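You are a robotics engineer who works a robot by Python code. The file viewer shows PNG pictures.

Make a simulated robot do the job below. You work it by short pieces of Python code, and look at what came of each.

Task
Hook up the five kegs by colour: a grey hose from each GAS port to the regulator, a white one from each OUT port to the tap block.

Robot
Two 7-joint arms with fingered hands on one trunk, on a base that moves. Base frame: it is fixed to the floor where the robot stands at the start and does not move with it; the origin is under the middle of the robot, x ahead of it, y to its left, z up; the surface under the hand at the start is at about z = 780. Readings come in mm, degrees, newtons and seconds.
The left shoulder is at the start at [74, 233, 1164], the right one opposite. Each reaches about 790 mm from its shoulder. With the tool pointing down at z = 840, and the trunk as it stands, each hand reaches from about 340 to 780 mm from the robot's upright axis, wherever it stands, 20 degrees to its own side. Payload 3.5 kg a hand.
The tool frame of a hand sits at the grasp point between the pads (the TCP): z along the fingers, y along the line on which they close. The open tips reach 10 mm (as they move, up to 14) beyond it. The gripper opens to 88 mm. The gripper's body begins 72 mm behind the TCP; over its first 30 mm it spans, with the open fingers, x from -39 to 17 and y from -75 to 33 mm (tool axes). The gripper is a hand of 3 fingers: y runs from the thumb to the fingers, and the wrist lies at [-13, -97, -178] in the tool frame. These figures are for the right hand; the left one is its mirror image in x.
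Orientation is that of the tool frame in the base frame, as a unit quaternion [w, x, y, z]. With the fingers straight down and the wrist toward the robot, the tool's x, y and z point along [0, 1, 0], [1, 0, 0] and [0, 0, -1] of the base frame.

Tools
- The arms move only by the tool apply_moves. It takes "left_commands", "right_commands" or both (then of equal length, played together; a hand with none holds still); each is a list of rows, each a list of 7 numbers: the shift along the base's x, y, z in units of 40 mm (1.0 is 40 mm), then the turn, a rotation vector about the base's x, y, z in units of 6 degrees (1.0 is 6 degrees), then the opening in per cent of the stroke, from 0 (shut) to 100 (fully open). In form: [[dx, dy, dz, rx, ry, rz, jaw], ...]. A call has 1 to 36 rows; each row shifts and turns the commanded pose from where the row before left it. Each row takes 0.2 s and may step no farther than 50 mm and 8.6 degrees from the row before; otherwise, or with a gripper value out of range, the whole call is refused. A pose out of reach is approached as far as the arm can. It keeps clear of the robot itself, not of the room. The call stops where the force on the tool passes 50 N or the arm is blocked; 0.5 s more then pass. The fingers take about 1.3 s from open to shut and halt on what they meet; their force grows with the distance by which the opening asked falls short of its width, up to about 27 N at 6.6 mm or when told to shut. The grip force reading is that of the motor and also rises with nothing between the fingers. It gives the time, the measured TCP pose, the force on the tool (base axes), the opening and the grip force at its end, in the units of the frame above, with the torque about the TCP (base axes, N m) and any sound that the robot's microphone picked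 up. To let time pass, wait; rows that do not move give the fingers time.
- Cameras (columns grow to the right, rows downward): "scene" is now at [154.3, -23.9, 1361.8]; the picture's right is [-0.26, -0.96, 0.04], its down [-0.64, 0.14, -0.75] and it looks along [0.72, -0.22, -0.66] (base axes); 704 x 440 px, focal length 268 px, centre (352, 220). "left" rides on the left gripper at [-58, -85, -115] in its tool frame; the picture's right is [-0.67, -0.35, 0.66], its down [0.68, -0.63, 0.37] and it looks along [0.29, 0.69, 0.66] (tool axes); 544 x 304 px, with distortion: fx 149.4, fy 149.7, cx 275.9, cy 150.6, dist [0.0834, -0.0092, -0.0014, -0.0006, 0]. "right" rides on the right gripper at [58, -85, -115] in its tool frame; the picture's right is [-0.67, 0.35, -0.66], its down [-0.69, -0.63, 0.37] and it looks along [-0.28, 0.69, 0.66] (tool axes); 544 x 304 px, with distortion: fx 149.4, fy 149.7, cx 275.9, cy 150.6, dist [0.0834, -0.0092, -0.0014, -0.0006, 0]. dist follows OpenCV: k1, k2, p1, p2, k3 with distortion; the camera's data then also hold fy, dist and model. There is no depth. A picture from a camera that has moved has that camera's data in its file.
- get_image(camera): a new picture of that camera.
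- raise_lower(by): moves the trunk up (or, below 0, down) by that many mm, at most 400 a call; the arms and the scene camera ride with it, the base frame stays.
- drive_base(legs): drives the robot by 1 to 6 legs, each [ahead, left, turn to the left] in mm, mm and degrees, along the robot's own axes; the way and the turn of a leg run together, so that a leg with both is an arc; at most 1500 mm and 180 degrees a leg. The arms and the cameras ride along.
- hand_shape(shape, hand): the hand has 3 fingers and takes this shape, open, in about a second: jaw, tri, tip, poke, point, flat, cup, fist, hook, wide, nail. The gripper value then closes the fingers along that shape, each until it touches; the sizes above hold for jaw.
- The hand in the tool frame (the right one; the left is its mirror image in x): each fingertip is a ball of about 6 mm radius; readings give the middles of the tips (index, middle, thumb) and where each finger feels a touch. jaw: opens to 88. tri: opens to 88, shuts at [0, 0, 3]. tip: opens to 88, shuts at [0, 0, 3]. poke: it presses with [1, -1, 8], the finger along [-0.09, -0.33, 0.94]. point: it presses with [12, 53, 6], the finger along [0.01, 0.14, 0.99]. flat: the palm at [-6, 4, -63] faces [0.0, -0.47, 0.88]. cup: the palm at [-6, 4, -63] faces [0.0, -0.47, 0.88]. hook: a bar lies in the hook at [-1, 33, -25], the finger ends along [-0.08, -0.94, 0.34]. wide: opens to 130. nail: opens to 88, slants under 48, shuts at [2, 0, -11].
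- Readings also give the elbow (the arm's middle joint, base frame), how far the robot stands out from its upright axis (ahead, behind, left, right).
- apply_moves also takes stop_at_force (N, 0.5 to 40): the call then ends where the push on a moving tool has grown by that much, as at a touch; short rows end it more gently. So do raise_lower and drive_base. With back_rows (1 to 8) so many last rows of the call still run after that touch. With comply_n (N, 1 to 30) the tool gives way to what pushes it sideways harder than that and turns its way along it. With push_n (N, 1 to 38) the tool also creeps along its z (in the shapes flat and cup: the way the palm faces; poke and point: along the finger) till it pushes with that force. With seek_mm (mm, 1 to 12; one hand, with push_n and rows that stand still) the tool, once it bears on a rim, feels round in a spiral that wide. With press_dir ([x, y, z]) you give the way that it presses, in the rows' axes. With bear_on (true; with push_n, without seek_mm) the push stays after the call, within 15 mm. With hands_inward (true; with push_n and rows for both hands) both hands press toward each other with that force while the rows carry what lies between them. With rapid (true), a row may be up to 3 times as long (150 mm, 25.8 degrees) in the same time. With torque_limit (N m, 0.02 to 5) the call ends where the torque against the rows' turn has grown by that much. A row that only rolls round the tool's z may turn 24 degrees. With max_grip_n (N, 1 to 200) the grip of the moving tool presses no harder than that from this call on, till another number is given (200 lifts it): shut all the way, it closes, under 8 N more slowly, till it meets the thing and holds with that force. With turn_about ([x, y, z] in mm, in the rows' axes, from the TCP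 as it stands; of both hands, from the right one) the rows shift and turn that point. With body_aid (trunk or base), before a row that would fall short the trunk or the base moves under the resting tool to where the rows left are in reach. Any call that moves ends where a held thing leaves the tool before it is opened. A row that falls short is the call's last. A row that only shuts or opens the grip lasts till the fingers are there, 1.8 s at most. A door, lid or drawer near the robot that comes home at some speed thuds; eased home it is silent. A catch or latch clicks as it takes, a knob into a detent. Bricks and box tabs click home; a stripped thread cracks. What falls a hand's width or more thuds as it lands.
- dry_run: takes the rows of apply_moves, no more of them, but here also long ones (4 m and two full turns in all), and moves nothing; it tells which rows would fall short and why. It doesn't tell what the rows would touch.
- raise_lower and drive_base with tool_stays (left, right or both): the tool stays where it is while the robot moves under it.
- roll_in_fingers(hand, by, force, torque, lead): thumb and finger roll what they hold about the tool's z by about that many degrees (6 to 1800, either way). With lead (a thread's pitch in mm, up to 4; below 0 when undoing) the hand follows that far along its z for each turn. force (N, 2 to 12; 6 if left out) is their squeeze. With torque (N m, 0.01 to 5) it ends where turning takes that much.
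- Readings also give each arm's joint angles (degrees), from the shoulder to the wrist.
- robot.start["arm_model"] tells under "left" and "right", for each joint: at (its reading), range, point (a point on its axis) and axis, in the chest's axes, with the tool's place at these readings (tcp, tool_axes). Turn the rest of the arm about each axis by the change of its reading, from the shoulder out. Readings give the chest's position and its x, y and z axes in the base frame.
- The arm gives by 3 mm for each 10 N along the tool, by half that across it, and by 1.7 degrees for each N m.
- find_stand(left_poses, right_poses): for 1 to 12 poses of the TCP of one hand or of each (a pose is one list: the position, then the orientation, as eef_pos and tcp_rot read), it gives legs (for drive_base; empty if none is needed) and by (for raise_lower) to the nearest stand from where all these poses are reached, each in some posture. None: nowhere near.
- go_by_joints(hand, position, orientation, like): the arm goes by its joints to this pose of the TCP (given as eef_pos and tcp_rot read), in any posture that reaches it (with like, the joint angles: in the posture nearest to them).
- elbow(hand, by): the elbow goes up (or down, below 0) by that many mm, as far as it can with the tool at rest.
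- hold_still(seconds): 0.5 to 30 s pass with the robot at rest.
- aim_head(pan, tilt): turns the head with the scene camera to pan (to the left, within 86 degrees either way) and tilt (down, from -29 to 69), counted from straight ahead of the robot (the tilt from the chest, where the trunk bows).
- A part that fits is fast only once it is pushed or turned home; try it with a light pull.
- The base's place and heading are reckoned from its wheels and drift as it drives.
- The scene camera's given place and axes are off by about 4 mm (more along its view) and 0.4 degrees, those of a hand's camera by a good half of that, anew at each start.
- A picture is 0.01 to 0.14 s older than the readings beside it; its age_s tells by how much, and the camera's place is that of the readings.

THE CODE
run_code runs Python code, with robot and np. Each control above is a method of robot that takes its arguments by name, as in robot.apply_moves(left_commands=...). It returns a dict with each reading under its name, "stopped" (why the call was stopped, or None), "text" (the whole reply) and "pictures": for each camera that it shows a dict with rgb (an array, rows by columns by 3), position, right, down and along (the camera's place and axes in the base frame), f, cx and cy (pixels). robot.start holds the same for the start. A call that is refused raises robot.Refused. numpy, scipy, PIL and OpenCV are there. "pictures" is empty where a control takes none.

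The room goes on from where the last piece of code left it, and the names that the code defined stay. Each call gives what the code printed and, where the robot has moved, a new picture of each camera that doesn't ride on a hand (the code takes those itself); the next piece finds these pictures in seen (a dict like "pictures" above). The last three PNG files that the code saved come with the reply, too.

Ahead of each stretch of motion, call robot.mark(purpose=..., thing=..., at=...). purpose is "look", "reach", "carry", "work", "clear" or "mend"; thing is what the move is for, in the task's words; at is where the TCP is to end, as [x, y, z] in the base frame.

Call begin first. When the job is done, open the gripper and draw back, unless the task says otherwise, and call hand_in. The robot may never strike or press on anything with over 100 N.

Request:
begin()

```text
The code runs in /workdir/runs/start0.
t: 0.0
left_eef_pos: [489.8, 210.6, 1206.6]
left_tcp_rot: [-0.001, 0.708, 0.707, 0.0]
left_force: [-0.3, 0.6, 0.9]
left_ft_torque: [0.02, -0.02, 0.01]
left_grip_width: 87.9
left_grip_force: 0.1
left_shape: jaw
left_fingertips: [[-4.9, 49.1, 2.2], [8.6, 49.6, 3.1], [0.3, -50.7, 0.4]]
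left_joint angles: [102.9, 75.7, -52.7, 109.8, 123.6, -115.6, 96.3]
left_elbow: [259.0, 452.8, 1267.1]
right_eef_pos: [413.2, -217.1, 1254.2]
right_tcp_rot: [-0.001, 0.707, 0.707, 0.0]
right_force: [-0.1, 0.0, 0.2]
right_ft_torque: [-0.03, -0.02, -0.03]
right_grip_width: 87.6
right_grip_force: 0.0
right_shape: jaw
right_fingertips: [[5.2, 49.0, 1.5], [-9.0, 49.9, 3.0], [-0.6, -51.0, 1.3]]
right_joint angles: [115.0, 83.8, -54.4, 116.6, -124.6, 122.5, -160.8]
right_elbow: [217.8, -463.0, 1299.9]
trunk travel left (down, up): [-225.0, 230.0]
robot x, y, heading: [-3.0, -1.0, -0.0]
stands out: [553.0, 230.0, 518.0, 531.0]
chest position: [15.9, -0.3, 1147.9]
chest axes: [[0.9898, 0.0, -0.1426], [0.0, 1.0, 0.0001], [0.1426, -0.0001, 0.9898]]
head pan, tilt: [-15.4, 33.1]
at 0 s; pictures: scene
```

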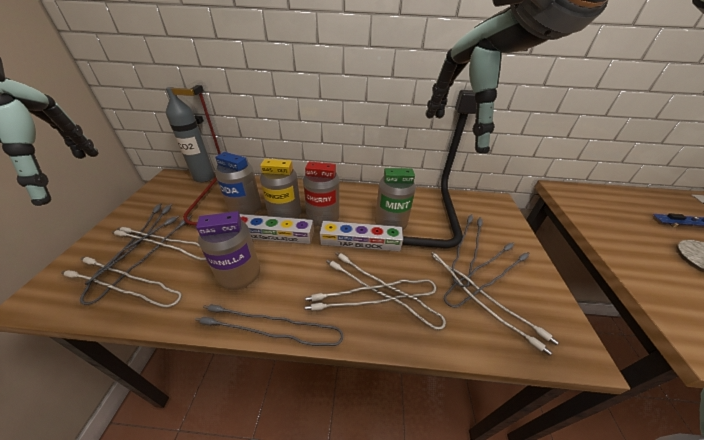

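```python
from PIL import Image
import cv2, os, json
print(robot.start.keys())
print(robot.start['text'][:3000] if 'text' in robot.start else '')
print(robot.start['arm_model'])
p=robot.start['pictures']['scene']
print({k:v for k,v in p.items() if k!='rgb'})
def save(name,rgb,crop=None,scale=1):
    im=Image.fromarray(np.asarray(rgb).astype(np.uint8))
    if crop: im=im.crop(crop)
    if scale!=1: im=im.resize((int(im.width*scale),int(im.height*scale)),Image.LANCZOS)
    im.save(name)
save('a.png',p['rgb'],(40,130,340,360),4)
save('b.png',p['rgb'],(280,140,580,370),4)
print([m for m in dir(robot) if not m.startswith('_')])
```

```text
dict_keys(['stopped', 'text', 't', 'left_eef_pos', 'left_tcp_rot', 'left_force', 'left_ft_torque', 'left_grip_width', 'left_grip_force', 'left_shape', 'left_fingertips', 'left_joint angles', 'left_elbow', 'right_eef_pos', 'right_tcp_rot', 'right_force', 'right_ft_torque', 'right_grip_width', 'right_grip_force', 'right_shape', 'right_fingertips', 'right_joint angles', 'right_elbow', 'trunk travel left (down, up)', 'robot x, y, heading', 'stands out', 'chest position', 'chest axes', 'head pan, tilt', 'pictures', 'arm_model'])
t: 0.0
left_eef_pos: [489.8, 210.6, 1206.6]
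left_tcp_rot: [-0.001, 0.708, 0.707, 0.0]
left_force: [-0.3, 0.6, 0.9]
left_ft_torque: [0.02, -0.02, 0.01]
left_grip_width: 87.9
left_grip_force: 0.1
left_shape: jaw
left_fingertips: [[-4.9, 49.1, 2.2], [8.6, 49.6, 3.1], [0.3, -50.7, 0.4]]
left_joint angles: [102.9, 75.7, -52.7, 109.8, 123.6, -115.6, 96.3]
left_elbow: [259.0, 452.8, 1267.1]
right_eef_pos: [413.2, -217.1, 1254.2]
right_tcp_rot: [-0.001, 0.707, 0.707, 0.0]
right_force: [-0.1, 0.0, 0.2]
right_ft_torque: [-0.03, -0.02, -0.03]
right_grip_width: 87.6
right_grip_force: 0.0
right_shape: jaw
right_fingertips: [[5.2, 49.0, 1.5], [-9.0, 49.9, 3.0], [-0.6, -51.0, 1.3]]
right_joint angles: [115.0, 83.8, -54.4, 116.6, -124.6, 122.5, -160.8]
right_elbow: [217.8, -463.0, 1299.9]
trunk travel left (down, up): [-225.0, 230.0]
robot x, y, heading: [-3.0, -1.0, -0.0]
stands out: [553.0, 230.0, 518.0, 531.0]
chest position: [15.9, -0.3, 1147.9]
chest axes: [[0.9898, 0.0, -0.1426], [0.0, 1.0, 0.0001], [0.1426, -0.0001, 0.9898]]
head pan, tilt: [-15.4, 33.1]
{'left': {'at': [102.88, 75.67, -52.69, 109.75, 123.56, -115.6, 96.31], 'range': [[-66.0, 170.0], [-23.0, 147.0], [-147.0, 147.0], [2.0, 144.0], [-164.0, 164.0], [-164.0, 164.0], [-172.0, 172.0]], 'point': [[36.6, 173.1, 0.8], [55.9, 233.3, 24.2], [101.9, 303.7, 57.1], [224.2, 450.3, 150.9], [272.6, 388.3, 205.9], [335.1, 224.3, 289.4], [374.2, 224.3, 250.7]], 'axis': [[0.0008, -0.9554, -0.2955], [-0.2255, -0.288, 0.9307], [-0.5086, -0.78, -0.3646], [0.683, -0.1077, -0.7224], [-0.3215, 0.8438, -0.4297], [-0.961, 0.0942, -0.26], [-0.7108, 0.0, 0.7034]], 'slides': [False, False, False, False, False, False, False], 'tcp': [456.6, 211.6, 127.4], 'tool_axes': [[-0.0008, 1.0, -0.0007], [0.9895, 0.0009, 0.1443], [0.1443, -0.0006, -0.9895]]}, 'right': {'at': [115.05, 83.79, -54.43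, 116.59, -124.64, 122.5, -160.81], 'range': [[-66.0, 170.0], [-23.0, 147.0], [-147.0, 147.0], [2.0, 144.0], [-164.0, 164.0], [-164.0, 164.0], [-172.0, 172.0]], 'point': [[36.6, -172.9, 0.9], [54.5, -232.0, 28.0], [86.9, -306.7, 67.1], [174.9, -464.9, 178.9], [210.0, -399.5, 239.7], [253.2, -230.6, 325.7], [292.3, -230.6, 287.0]], 'axis': [[-0.0009, -0.9553, 0.2956], [0.4259, -0.2678, -0.8643], [0.3586, -0.827, 0.4329], [-0.8296, -0.0697, 0.554], [0.2223, 0.869, 0.4421], [0.1547, 0.818, -0.5541], [0.7105, 0.0005, -0.7037]], 'slides': [False, False, False, False, False, False, False], 'tcp': [374.7, -217.9, 163.6], 'tool_axes': [[-0.0005, 1.0, 0.0002], [0.9896, 0.0005, 0.144], [0.144, 0.0002, -0.9896]]}}
{'position': array([ 154.3,  -23.9, 1361.8]), 'right': array([-0.2625, -0.9642,  0.0377]), 'down': array([-0.64  ,  0.1447, -0.7546]), 'along': array([ 0.7221, -0.2222, -0.6551]), 'f': 268.3, 'cx': 352.0, 'cy': 220.0, 'age_s': 0.035}
['Refused', 'start']
at 0 s; pictures: a.png, b.png
```

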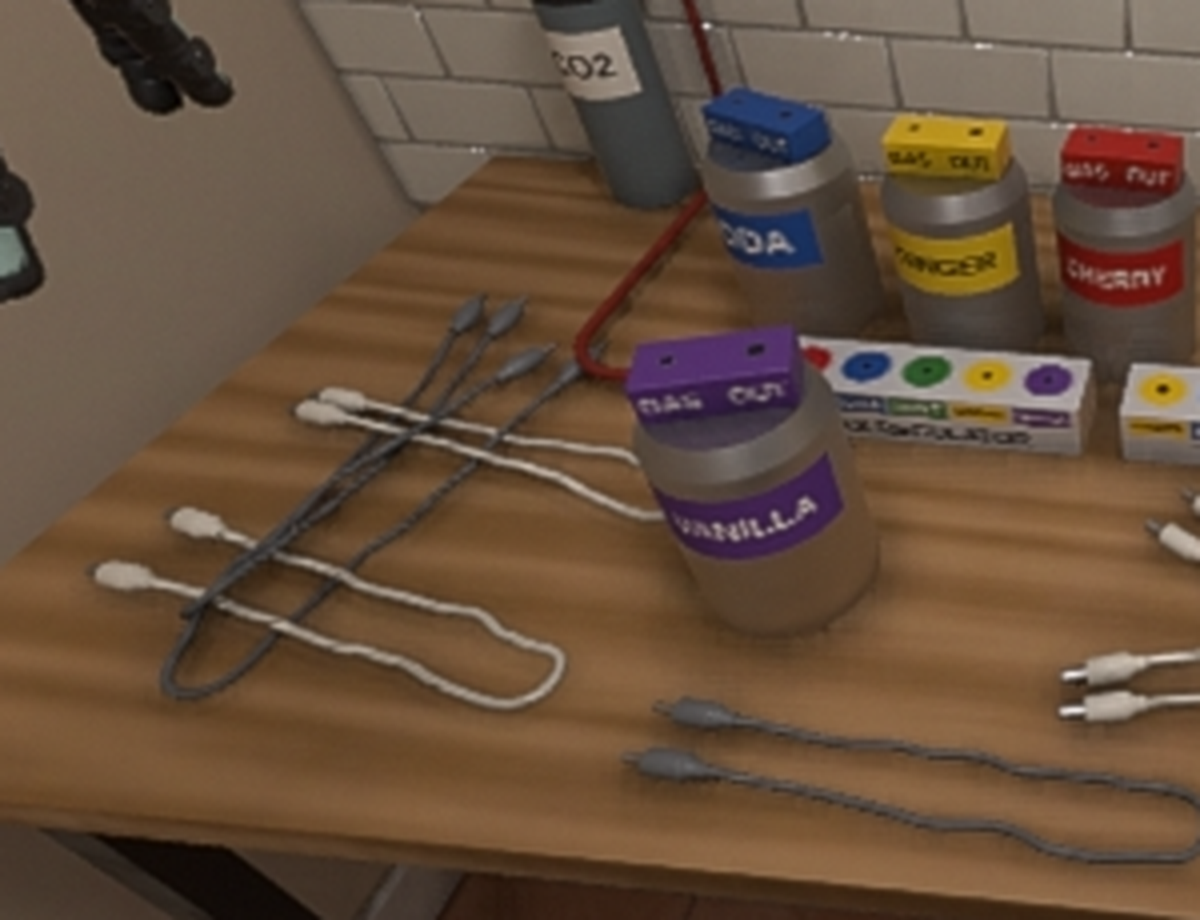

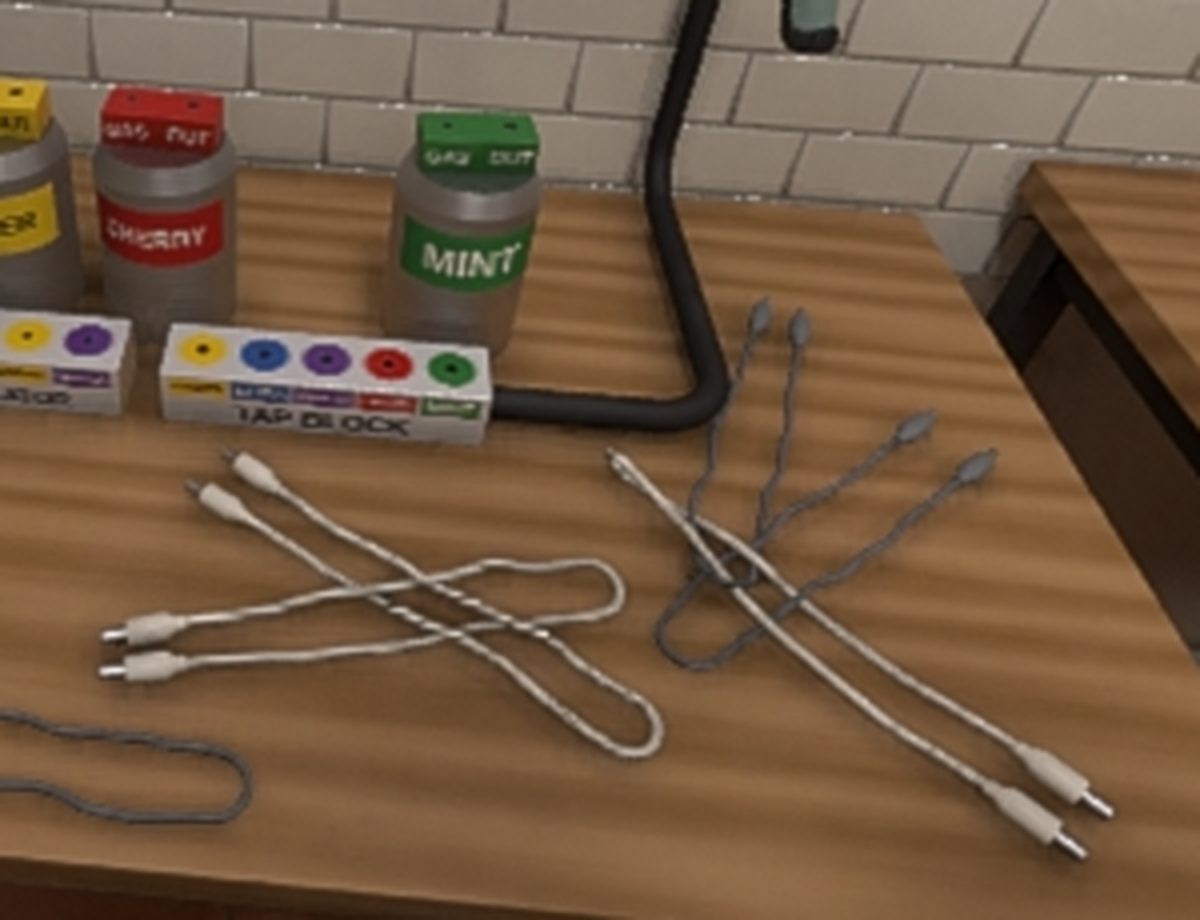

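```python
L=robot.get_image(camera='left'); R=robot.get_image(camera='right')
print(L.keys()); 
pl=L['pictures']['left']; pr=R['pictures']['right']
print({k:v for k,v in pl.items() if k!='rgb'})
print({k:v for k,v in pr.items() if k!='rgb'})
save('a.png',pl['rgb'],None,2); save('b.png',pr['rgb'],None,2)
S0=robot.get_image(camera='scene')['pictures']['scene']
save('c.png',S0['rgb'],None,2)
```

```text
dict_keys(['stopped', 'text', 'taken', 'pictures'])
{'position': array([ 405.2,  153.6, 1321.4]), 'right': array([-0.3483, -0.6712, -0.6543]), 'down': array([-0.6302,  0.6844, -0.3667]), 'along': array([ 0.6939,  0.2846, -0.6614]), 'f': 149.4, 'cx': 275.9, 'cy': 150.6, 'fy': 149.7, 'dist': array([ 0.0834, -0.0092, -0.0014, -0.0006,  0.    ]), 'model': 'radial', 'age_s': 0.028}
{'position': array([ 328.3, -159.7, 1368. ]), 'right': array([ 0.3494, -0.6696,  0.6553]), 'down': array([-0.6304, -0.6855, -0.3643]), 'along': array([ 0.6932, -0.2858, -0.6616]), 'f': 149.4, 'cx': 275.9, 'cy': 150.6, 'fy': 149.7, 'dist': array([ 0.0834, -0.0092, -0.0014, -0.0006,  0.    ]), 'model': 'radial', 'age_s': 0.026}
at 0 s; pictures: a.png, b.png, c.png
```

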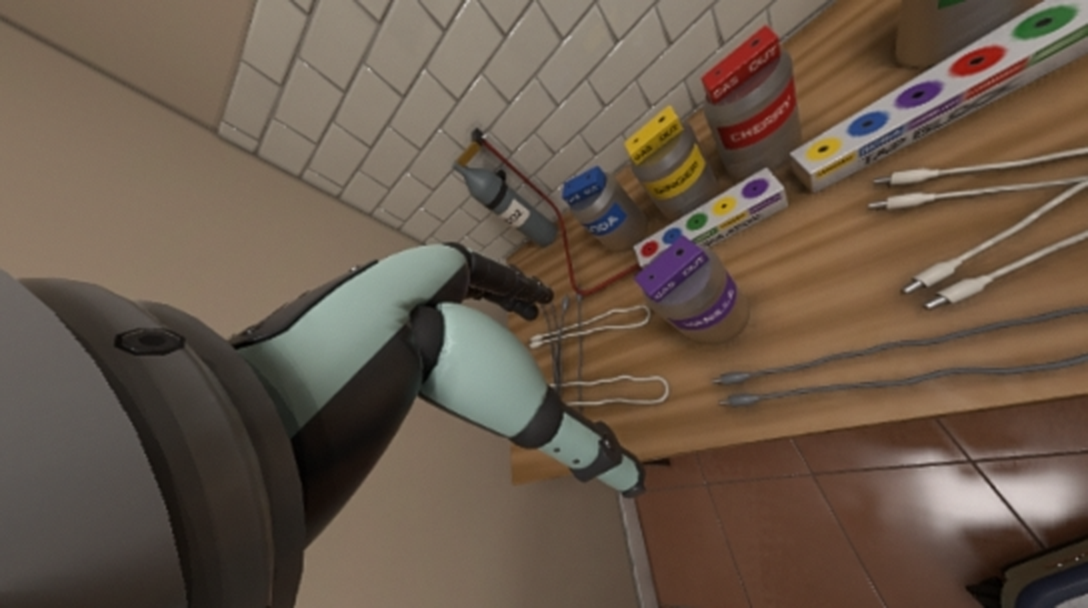

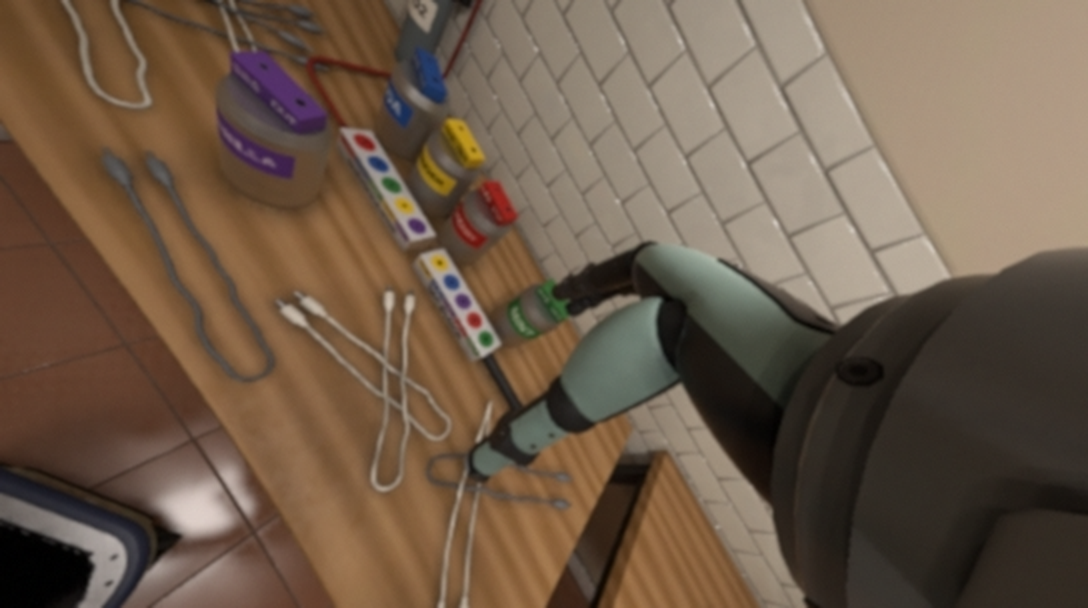

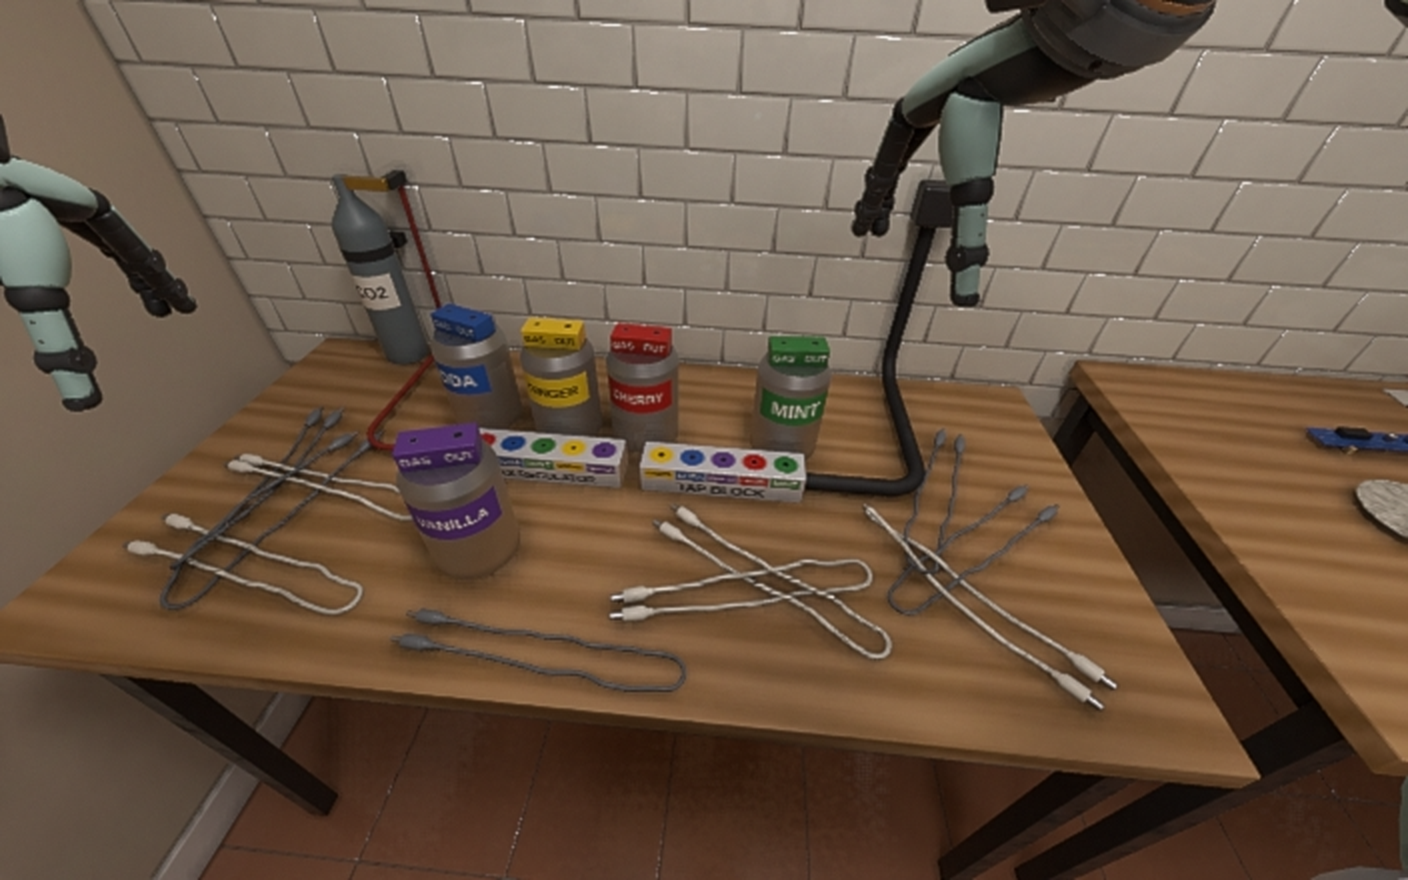

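```python
from scipy.spatial.transform import Rotation as Rot
from PIL import ImageDraw
def camM(p): 
    M=np.array([p['right'],p['down'],p['along']],float)
    u,s,vt=np.linalg.svd(M); return u@vt
def proj(p,X):
    X=np.atleast_2d(np.asarray(X,float)); c=(X-np.asarray(p['position']))@camM(p).T
    x=c[:,0]/c[:,2]; y=c[:,1]/c[:,2]
    if 'dist' in p:
        k1,k2,p1,p2,k3=p['dist']; r2=x*x+y*y
        rad=1+k1*r2+k2*r2*r2+k3*r2**3
        x,y=x*rad+2*p1*x*y+p2*(r2+2*x*x), y*rad+p1*(r2+2*y*y)+2*p2*x*y
        bad=(r2>7)|(c[:,2]<=0)
    else: bad=c[:,2]<=0
    uv=np.stack([p['f']*x+p['cx'],p.get('fy',p['f'])*y+p['cy']],1)
    uv[bad]=-1e4
    return uv
def ray(p,uv):
    xd=(uv[0]-p['cx'])/p['f']; yd=(uv[1]-p['cy'])/p.get('fy',p['f']); x,y=xd,yd
    if 'dist' in p:
        k1,k2,p1,p2,k3=p['dist']
        for i in range(60):
            r2=x*x+y*y; rad=1+k1*r2+k2*r2*r2+k3*r2**3
            x,y=(xd-2*p1*x*y-p2*(r2+2*x*x))/rad,(yd-p1*(r2+2*y*y)-2*p2*x*y)/rad
    d=camM(p).T@np.array([x,y,1.]); return d/np.linalg.norm(d)
def onz(p,uv,z):
    d=ray(p,uv); o=np.asarray(p['position'],float); return o+d*(z-o[2])/d[2]
def tri(obs):
    A=np.zeros((3,3)); b=np.zeros(3)
    for p,uv in obs:
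        d=ray(p,uv); P=np.eye(3)-np.outer(d,d); A+=P; b+=P@np.asarray(p['position'],float)
    X=np.linalg.solve(A,b)
    return X,[np.round(proj(p,X)[0]-np.array(uv),1) for p,uv in obs]
def shot(cam,n=4):
    ps=[robot.get_image(camera=cam)['pictures'][cam] for i in range(n)]
    p=dict(ps[-1]); p['rgb']=np.mean([q['rgb'].astype(np.float32) for q in ps],0); return p
def topmap(p,z,xr,yr,s,grid=50,name=None,gain=1.0,marks=None,off=0.5):
    # picture: up = +x, left = +y ; s px per mm
    W=int((yr[1]-yr[0])*s); H=int((xr[1]-xr[0])*s)
    ys=yr[1]-(np.arange(W)+.5)/s; xs=xr[1]-(np.arange(H)+.5)/s
    Y,X=np.meshgrid(ys,xs); P=np.stack([X.ravel(),Y.ravel(),np.full(X.size,z)],1)
    uv=proj(p,P).astype(np.float32)-off
    im=cv2.remap(np.asarray(p['rgb'],np.float32),uv[:,0].reshape(H,W),uv[:,1].reshape(H,W),cv2.INTER_CUBIC)
    im=Image.fromarray(np.clip(im*gain,0,255).astype(np.uint8)); d=ImageDraw.Draw(im,'RGBA')
    if grid:
        for x in np.arange(np.ceil(xr[0]/grid)*grid,xr[1],grid):
            v=(xr[1]-x)*s; d.line([(0,v),(W,v)],fill=(0,255,255,60)); d.text((2,v),'%d'%x,fill=(255,255,0,255))
        for y in np.arange(np.ceil(yr[0]/grid)*grid,yr[1],grid):
            u=(yr[1]-y)*s; d.line([(u,0),(u,H)],fill=(0,255,255,60)); d.text((u+2,2),'%d'%y,fill=(255,255,0,255))
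    if marks is not None:
        for m in marks:
            u=(yr[1]-m[1])*s; v=(xr[1]-m[0])*s
            d.line([(u-5,v),(u+5,v)],fill=(255,0,255,255)); d.line([(u,v-5),(u,v+5)],fill=(255,0,255,255))
    if name: im.save(name)
    return im
S0=shot('scene',8); L0=shot('left',8); R0=shot('right',8)
topmap(S0,783,(200,1000),(-650,750),1.1,name='a.png',gain=1.3)
topmap(L0,783,(200,1000),(-650,750),1.1,name='b.png',gain=1.3)
topmap(R0,783,(200,1000),(-650,750),1.1,name='c.png',gain=1.3)
print(robot.get_image(camera='scene')['text'])
```

```text
taken
at 0 s; pictures: a.png, b.png, c.png
```

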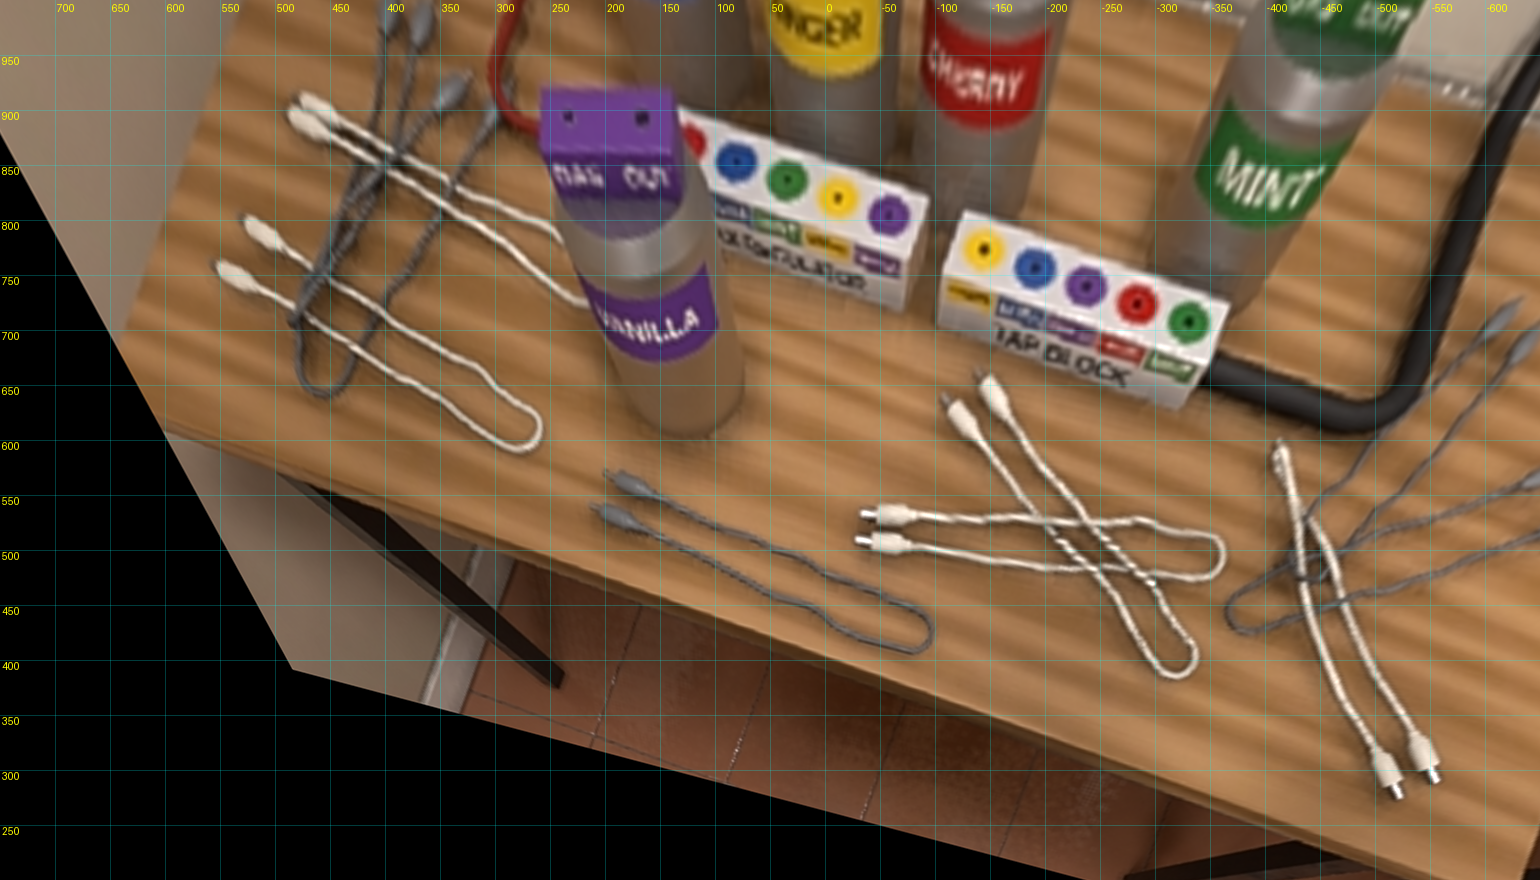

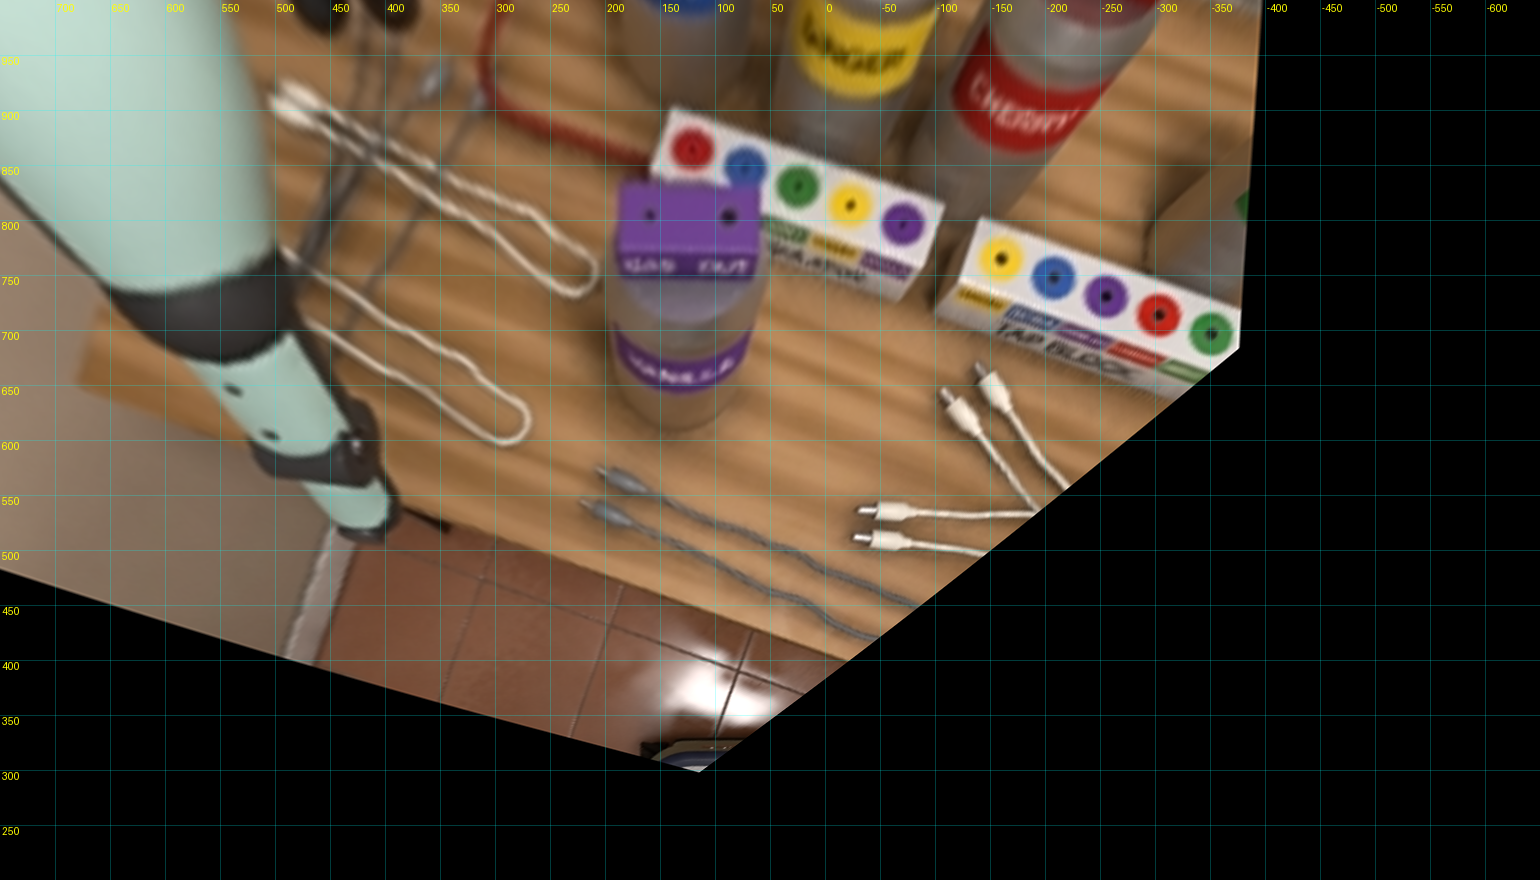

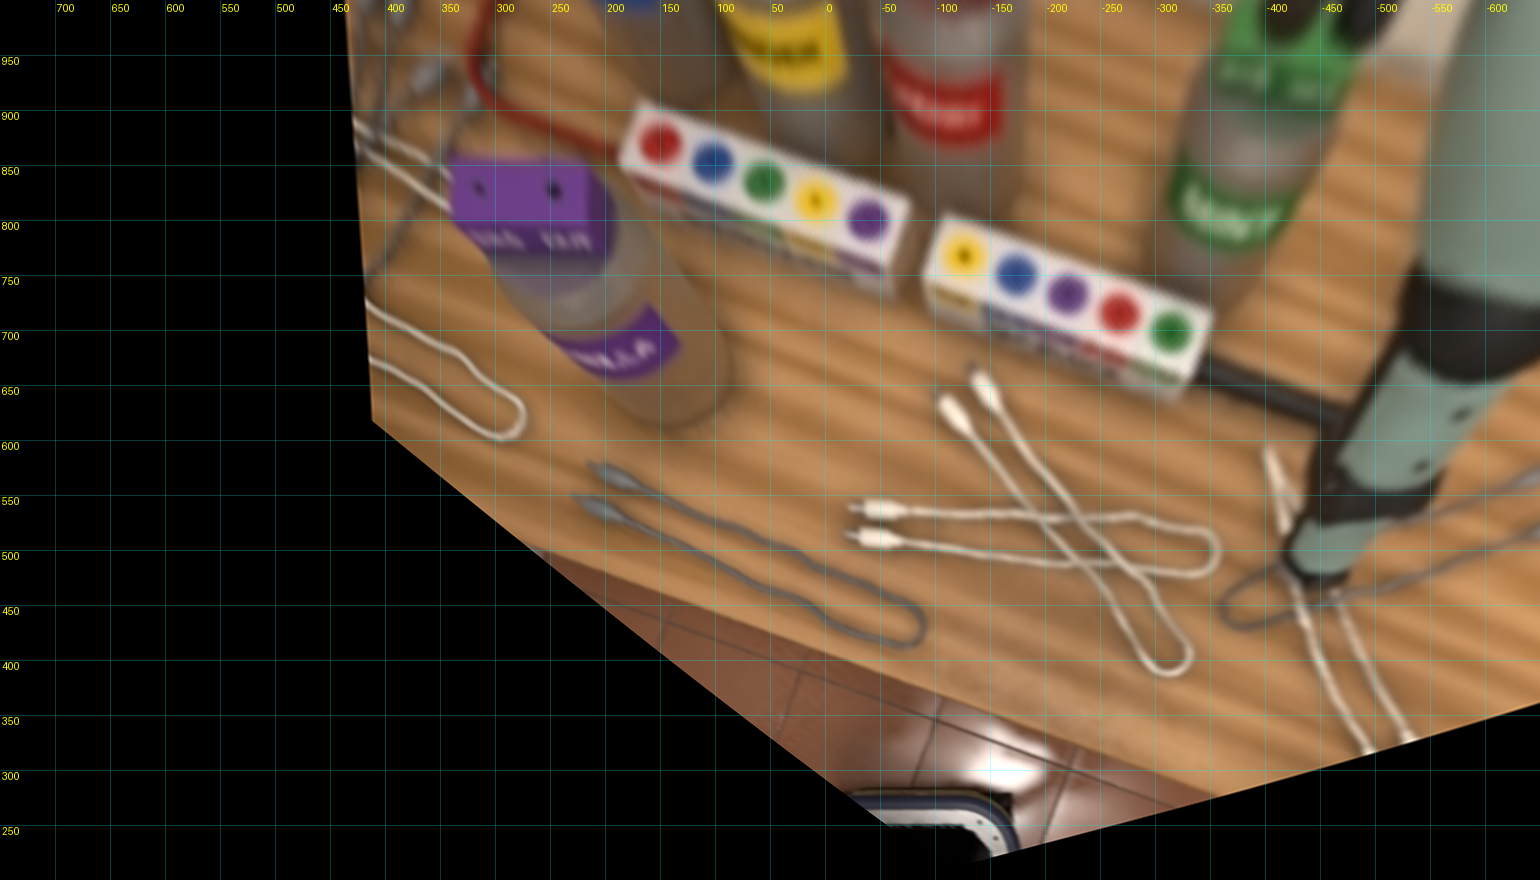

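```python
def zoom(p,crop,scale,name=None,gain=1.2,marks=None,step=10,pm=None):
    x0,y0,x1,y1=crop
    a=np.asarray(p['rgb'],np.float32)
    M=np.array([[1/scale,0,x0-0.5+0.5/scale],[0,1/scale,y0-0.5+0.5/scale]],np.float32)
    a=cv2.warpAffine(a,M,(int((x1-x0)*scale),int((y1-y0)*scale)),flags=cv2.INTER_CUBIC|cv2.WARP_INVERSE_MAP)
    im=Image.fromarray(np.clip(a*gain,0,255).astype(np.uint8)); d=ImageDraw.Draw(im,'RGBA')
    if step:
        for x in range(int(np.ceil(x0/step)*step),int(x1),step):
            d.line([((x-x0)*scale,0),((x-x0)*scale,8)],fill=(0,255,255,255)); d.text(((x-x0)*scale+2,8),str(x),fill=(0,255,255,255))
        for y in range(int(np.ceil(y0/step)*step),int(y1),step):
            d.line([(0,(y-y0)*scale),(8,(y-y0)*scale)],fill=(0,255,255,255)); d.text((10,(y-y0)*scale-5),str(y),fill=(0,255,255,255))
    pts=[]
    if marks is not None and len(marks): pts+=list(proj(p,marks))
    if pm is not None: pts+=list(pm)
    for u,v in pts:
        u=(u-x0)*scale; v=(v-y0)*scale
        for dx,dy in((1,0),(-1,0),(0,1),(0,-1)): d.line([(u+3*dx,v+3*dy),(u+9*dx,v+9*dy)],fill=(0,255,0,255))
    if name: im.save(name)
    return im
zoom(S0,(190,145,430,265),6,'a.png')
zoom(L0,(270,0,544,160),5,'b.png')
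zoom(R0,(100,10,300,190),6,'c.png')
```

```text
at 0 s; pictures: a.png, b.png, c.png
```

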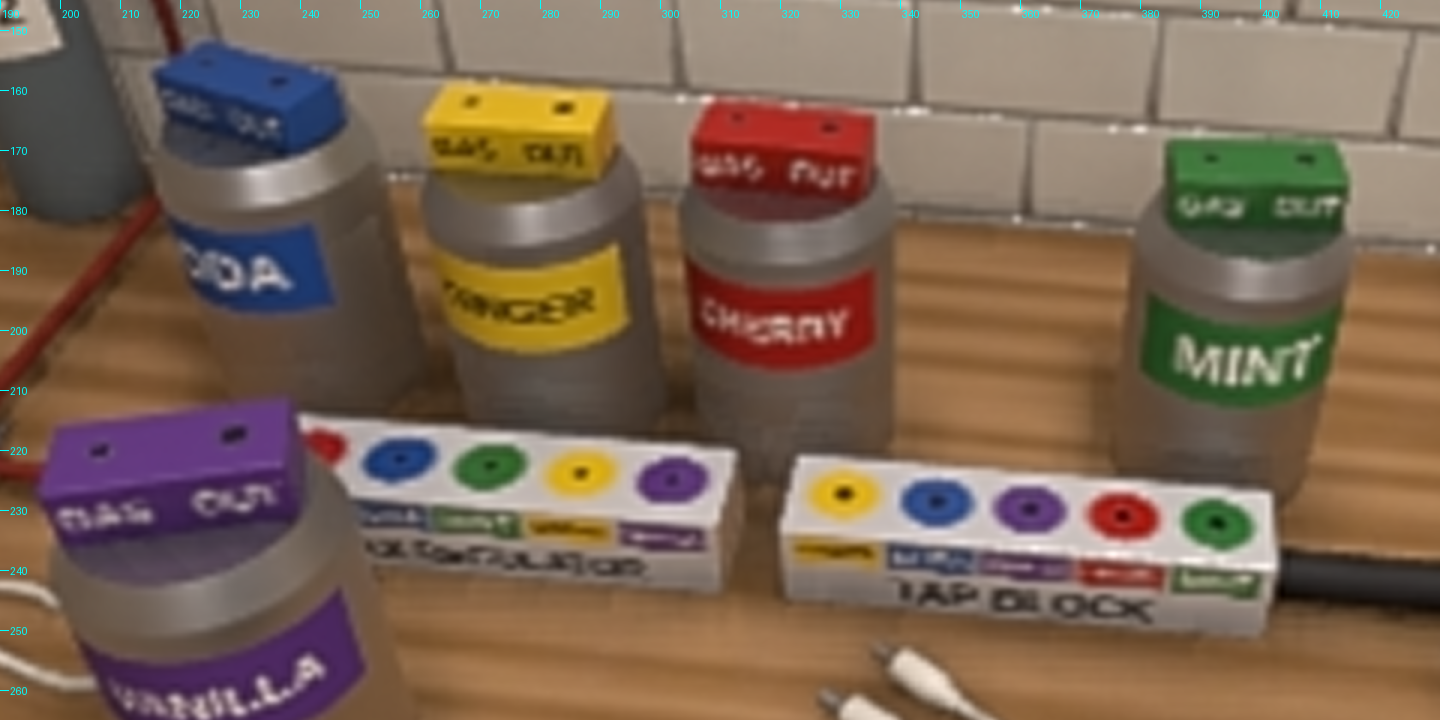

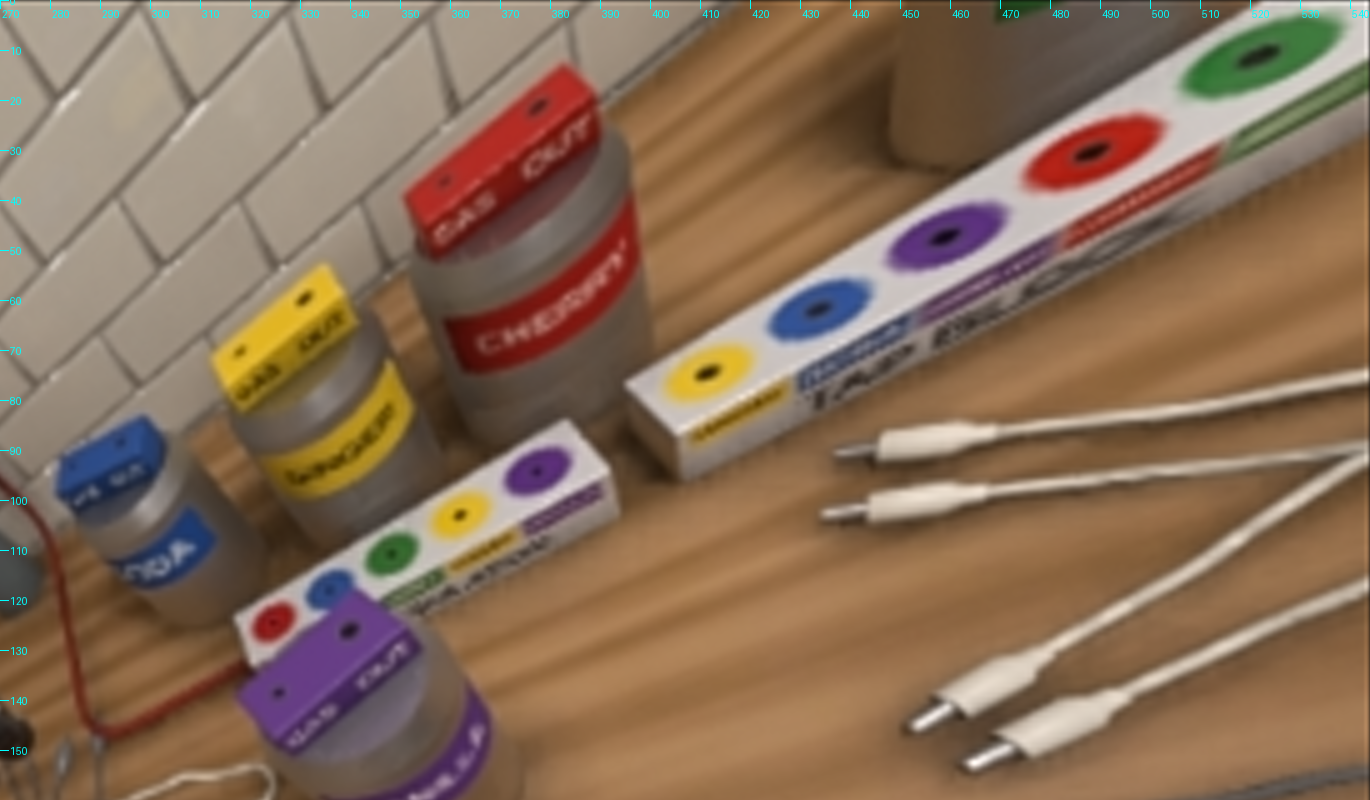

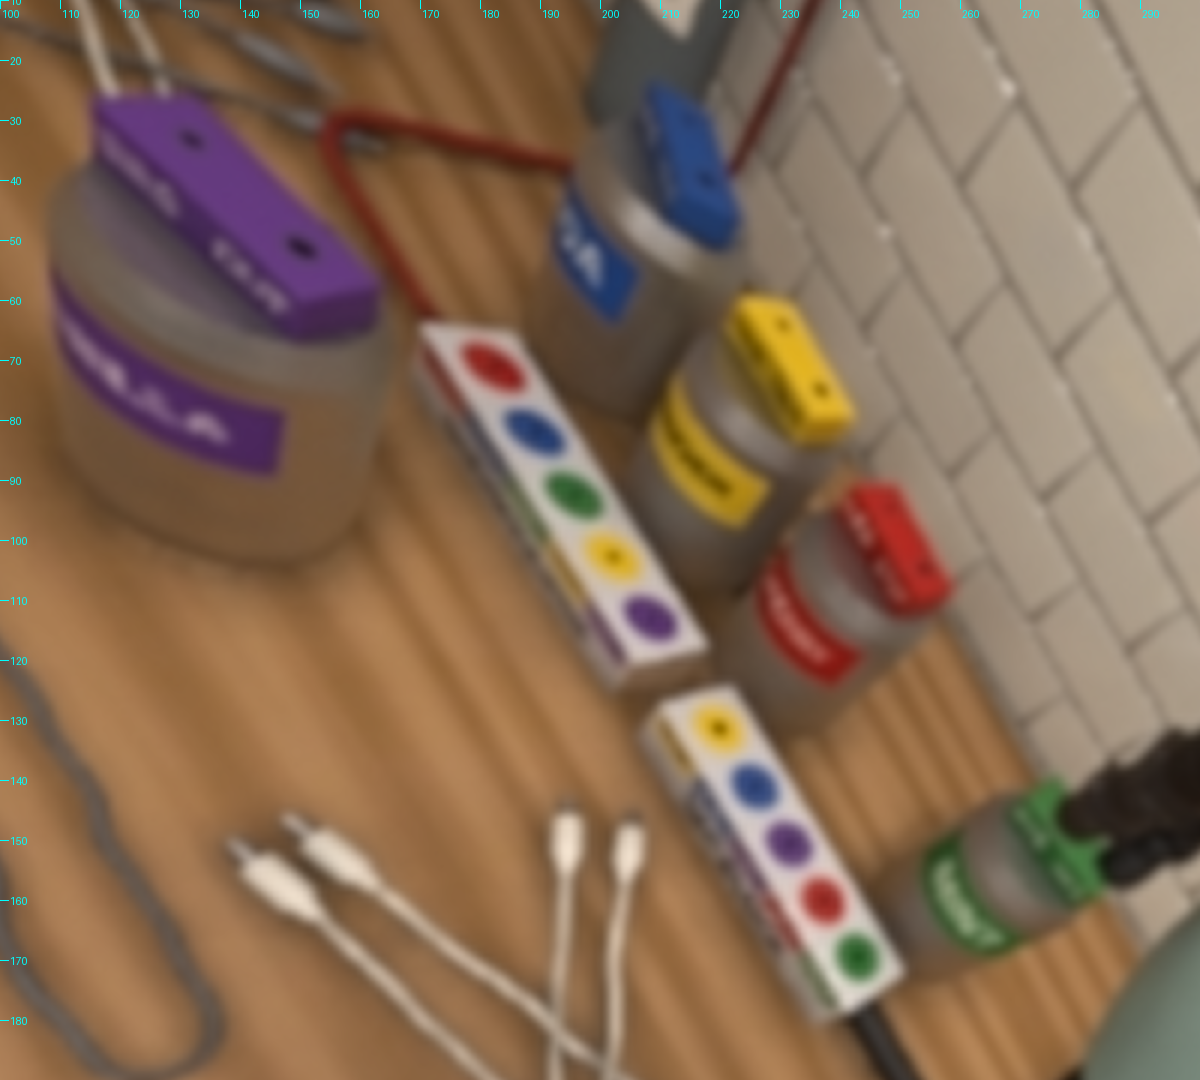

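```python
def darkspot(p,uv,r=2.5,it=4):
    a=np.asarray(p['rgb'],float).sum(2); u,v=uv
    for k in range(it):
        x0,x1=int(u-r-2),int(u+r+3); y0,y1=int(v-r-2),int(v+r+3)
        x0=max(x0,0);y0=max(y0,0)
        w=a[y0:y1,x0:x1]; Y,X=np.mgrid[y0:y0+w.shape[0],x0:x0+w.shape[1]]+0.5
        d=np.hypot(X-u,Y-v); bg=np.median(w[(d>r*0.7)&(d<r+0.7)])
        ww=np.clip(bg-w,0,None)*np.clip(r-d,0,1)
        ww=np.clip(ww-0.2*ww.max(),0,None)
        if ww.sum()<=0: break
        u=(ww*X).sum()/ww.sum(); v=(ww*Y).sum()/ww.sum()
    return np.array([u,v])
def zs(x,y): return (190+x/6,145+y/6)
def zl(x,y): return (270+x/5,y/5)
def zr(x,y): return (100+x/6,10+y/6)
raw={
'Gblue':(zs(207,63),zl(72,465),zr(692,122)),'Oblue':(zs(279,81),zl(122,442),zr(707,179)),
'Gyellow':(zs(471,101),zl(239,351),zr(783,324)),'Oyellow':(zs(564,107),zl(304,298),zr(821,389)),
'Gred':(zs(738,118),zl(444,181),zr(893,513)),'Ored':(zs(829,127),zl(539,105),zr(923,568)),
'Ggreen':(zs(1211,158),None,None),'Ogreen':(zs(1306,159),None,None),
'Gpurple':(zs(99,451),zl(279,692),zr(191,138)),'Opurple':(zs(233,434),zl(349,630),zr(302,246)),
'Rred':(None,zl(274,622),zr(494,366)),'Rblue':(zs(400,459),zl(330,590),zr(534,431)),'Rgreen':(zs(490,466),zl(392,554),zr(574,494)),
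'Ryellow':(zs(581,473),zl(461,515),zr(613,556)),'Rpurple':(zs(672,480),zl(537,471),zr(651,618)),
'Tyellow':(zs(844,493),zl(708,373),zr(719,728)),'Tblue':(zs(937,501),zl(819,309),zr(755,787)),'Tpurple':(zs(1030,508),zl(945,237),zr(790,845)),
'Tred':(zs(1123,515),zl(1091,152),zr(823,902)),'Tgreen':(zs(1217,523),zl(1258,55),zr(857,957))}
ob0={}
for k,v in raw.items():
    o=[]
    for p,uv,nm in zip((S0,L0,R0),v,'SLR'):
        if uv is None: continue
        q=darkspot(p,uv)
        if np.hypot(*(q-np.array(uv)))>0.7: q=np.array(uv)
        o.append((p,q))
    ob0[k]=o
    if len(o)>1:
        X,e=tri(o); print(k,X.round(1),e, tri(o[-2:])[0].round(1))
zoom(S0,(50,190,230,330),8,'a.png',gain=1.3)
zoom(S0,(400,200,580,370),7,'b.png',gain=1.3)
zoom(S0,(185,240,455,360),5,'c.png',gain=1.3)
```

```text
Gblue [976.8 145.2 966.5] [array([-2. , -2.5]), array([0.8, 0.7]), array([0.3, 1.7])] [971.1 145.7 974.5]
Oblue [943.8 108.3 967.9] [array([-1.9, -2.1]), array([0.7, 0.5]), array([0.3, 1.6])] [939.  109.4 974.8]
Gyellow [902.   15.9 968.6] [array([-1.5, -1.9]), array([0.7, 0.7]), array([0.3, 1.2])] [897.9  17.5 975. ]
Oyellow [885.  -27.6 969.5] [array([-1.4, -1.8]), array([0.7, 0.8]), array([0.3, 1.1])] [881.1 -25.6 975.8]
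Gred [ 860.4 -110.7  967.2] [array([-0.7, -1.3]), array([0.6, 1.1]), array([0.3, 0.5])] [ 857.8 -109.2  971.6]
Ored [ 838.1 -151.1  970.6] [array([-0.9, -1.8]), array([0.5, 1.3]), array([0.2, 0.8])] [ 834.8 -148.5  976.5]
Gpurple [664.3 156.6 969.3] [array([-2.6, -2. ]), array([0.5, 0.2]), array([1. , 2.9])] [661.4 156.9 976.9]
Opurple [663.2 110.4 969.3] [array([-2.4, -2. ]), array([0.5, 0.3]), array([0.8, 2.6])] [660.6 111.3 976.6]
Rred [823.8 122.9 831.5] [array([-0.2, -0.2]), array([-0.2,  0.2])] [823.8 122.9 831.5]
Rblue [811.6  78.2 824. ] [array([-2. , -1.5]), array([0.4, 0.2]), array([0.4, 1.7])] [807.   79.8 833.3]
Rgreen [794.4  34.6 825.5] [array([-1.9, -1.4]), array([0.5, 0.3]), array([0.5, 1.4])] [790.3  36.7 834.1]
Ryellow [778.3  -8.7 825.7] [array([-1.6, -1.5]), array([0.4, 0.5]), array([0.4, 1.3])] [774.5  -6.4 834.4]
Rpurple [763.2 -52.7 824.8] [array([-1.3, -1.2]), array([0.4, 0.5]), array([0.3, 1. ])] [760.1 -50.4 832.2]
Tyellow [ 731.6 -132.9  827.6] [array([-1.3, -1.2]), array([0.5, 0.7]), array([0.4, 0.9])] [ 728.8 -129.7  835.1]
Tblue [ 715.6 -176.4  827.6] [array([-1.2, -1.2]), array([0.6, 0.9]), array([0.5, 0.8])] [ 713.  -172.8  835.1]
Tpurple [ 699.8 -219.3  828. ] [array([-1.2, -1.3]), array([0.5, 1.1]), array([0.4, 0.8])] [ 697.2 -215.2  835.8]
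Tred [ 684.4 -262.8  827.8] [array([-0.8, -1.1]), array([0.5, 1.3]), array([0.4, 0.5])] [ 682.4 -259.2  834.4]
Tgreen [ 667.8 -305.   829.6] [array([-0.9, -1. ]), array([0.6, 1.3]), array([0.5, 0.6])] [ 665.7 -300.6  836.4]
at 0 s; pictures: a.png, b.png, c.png
```

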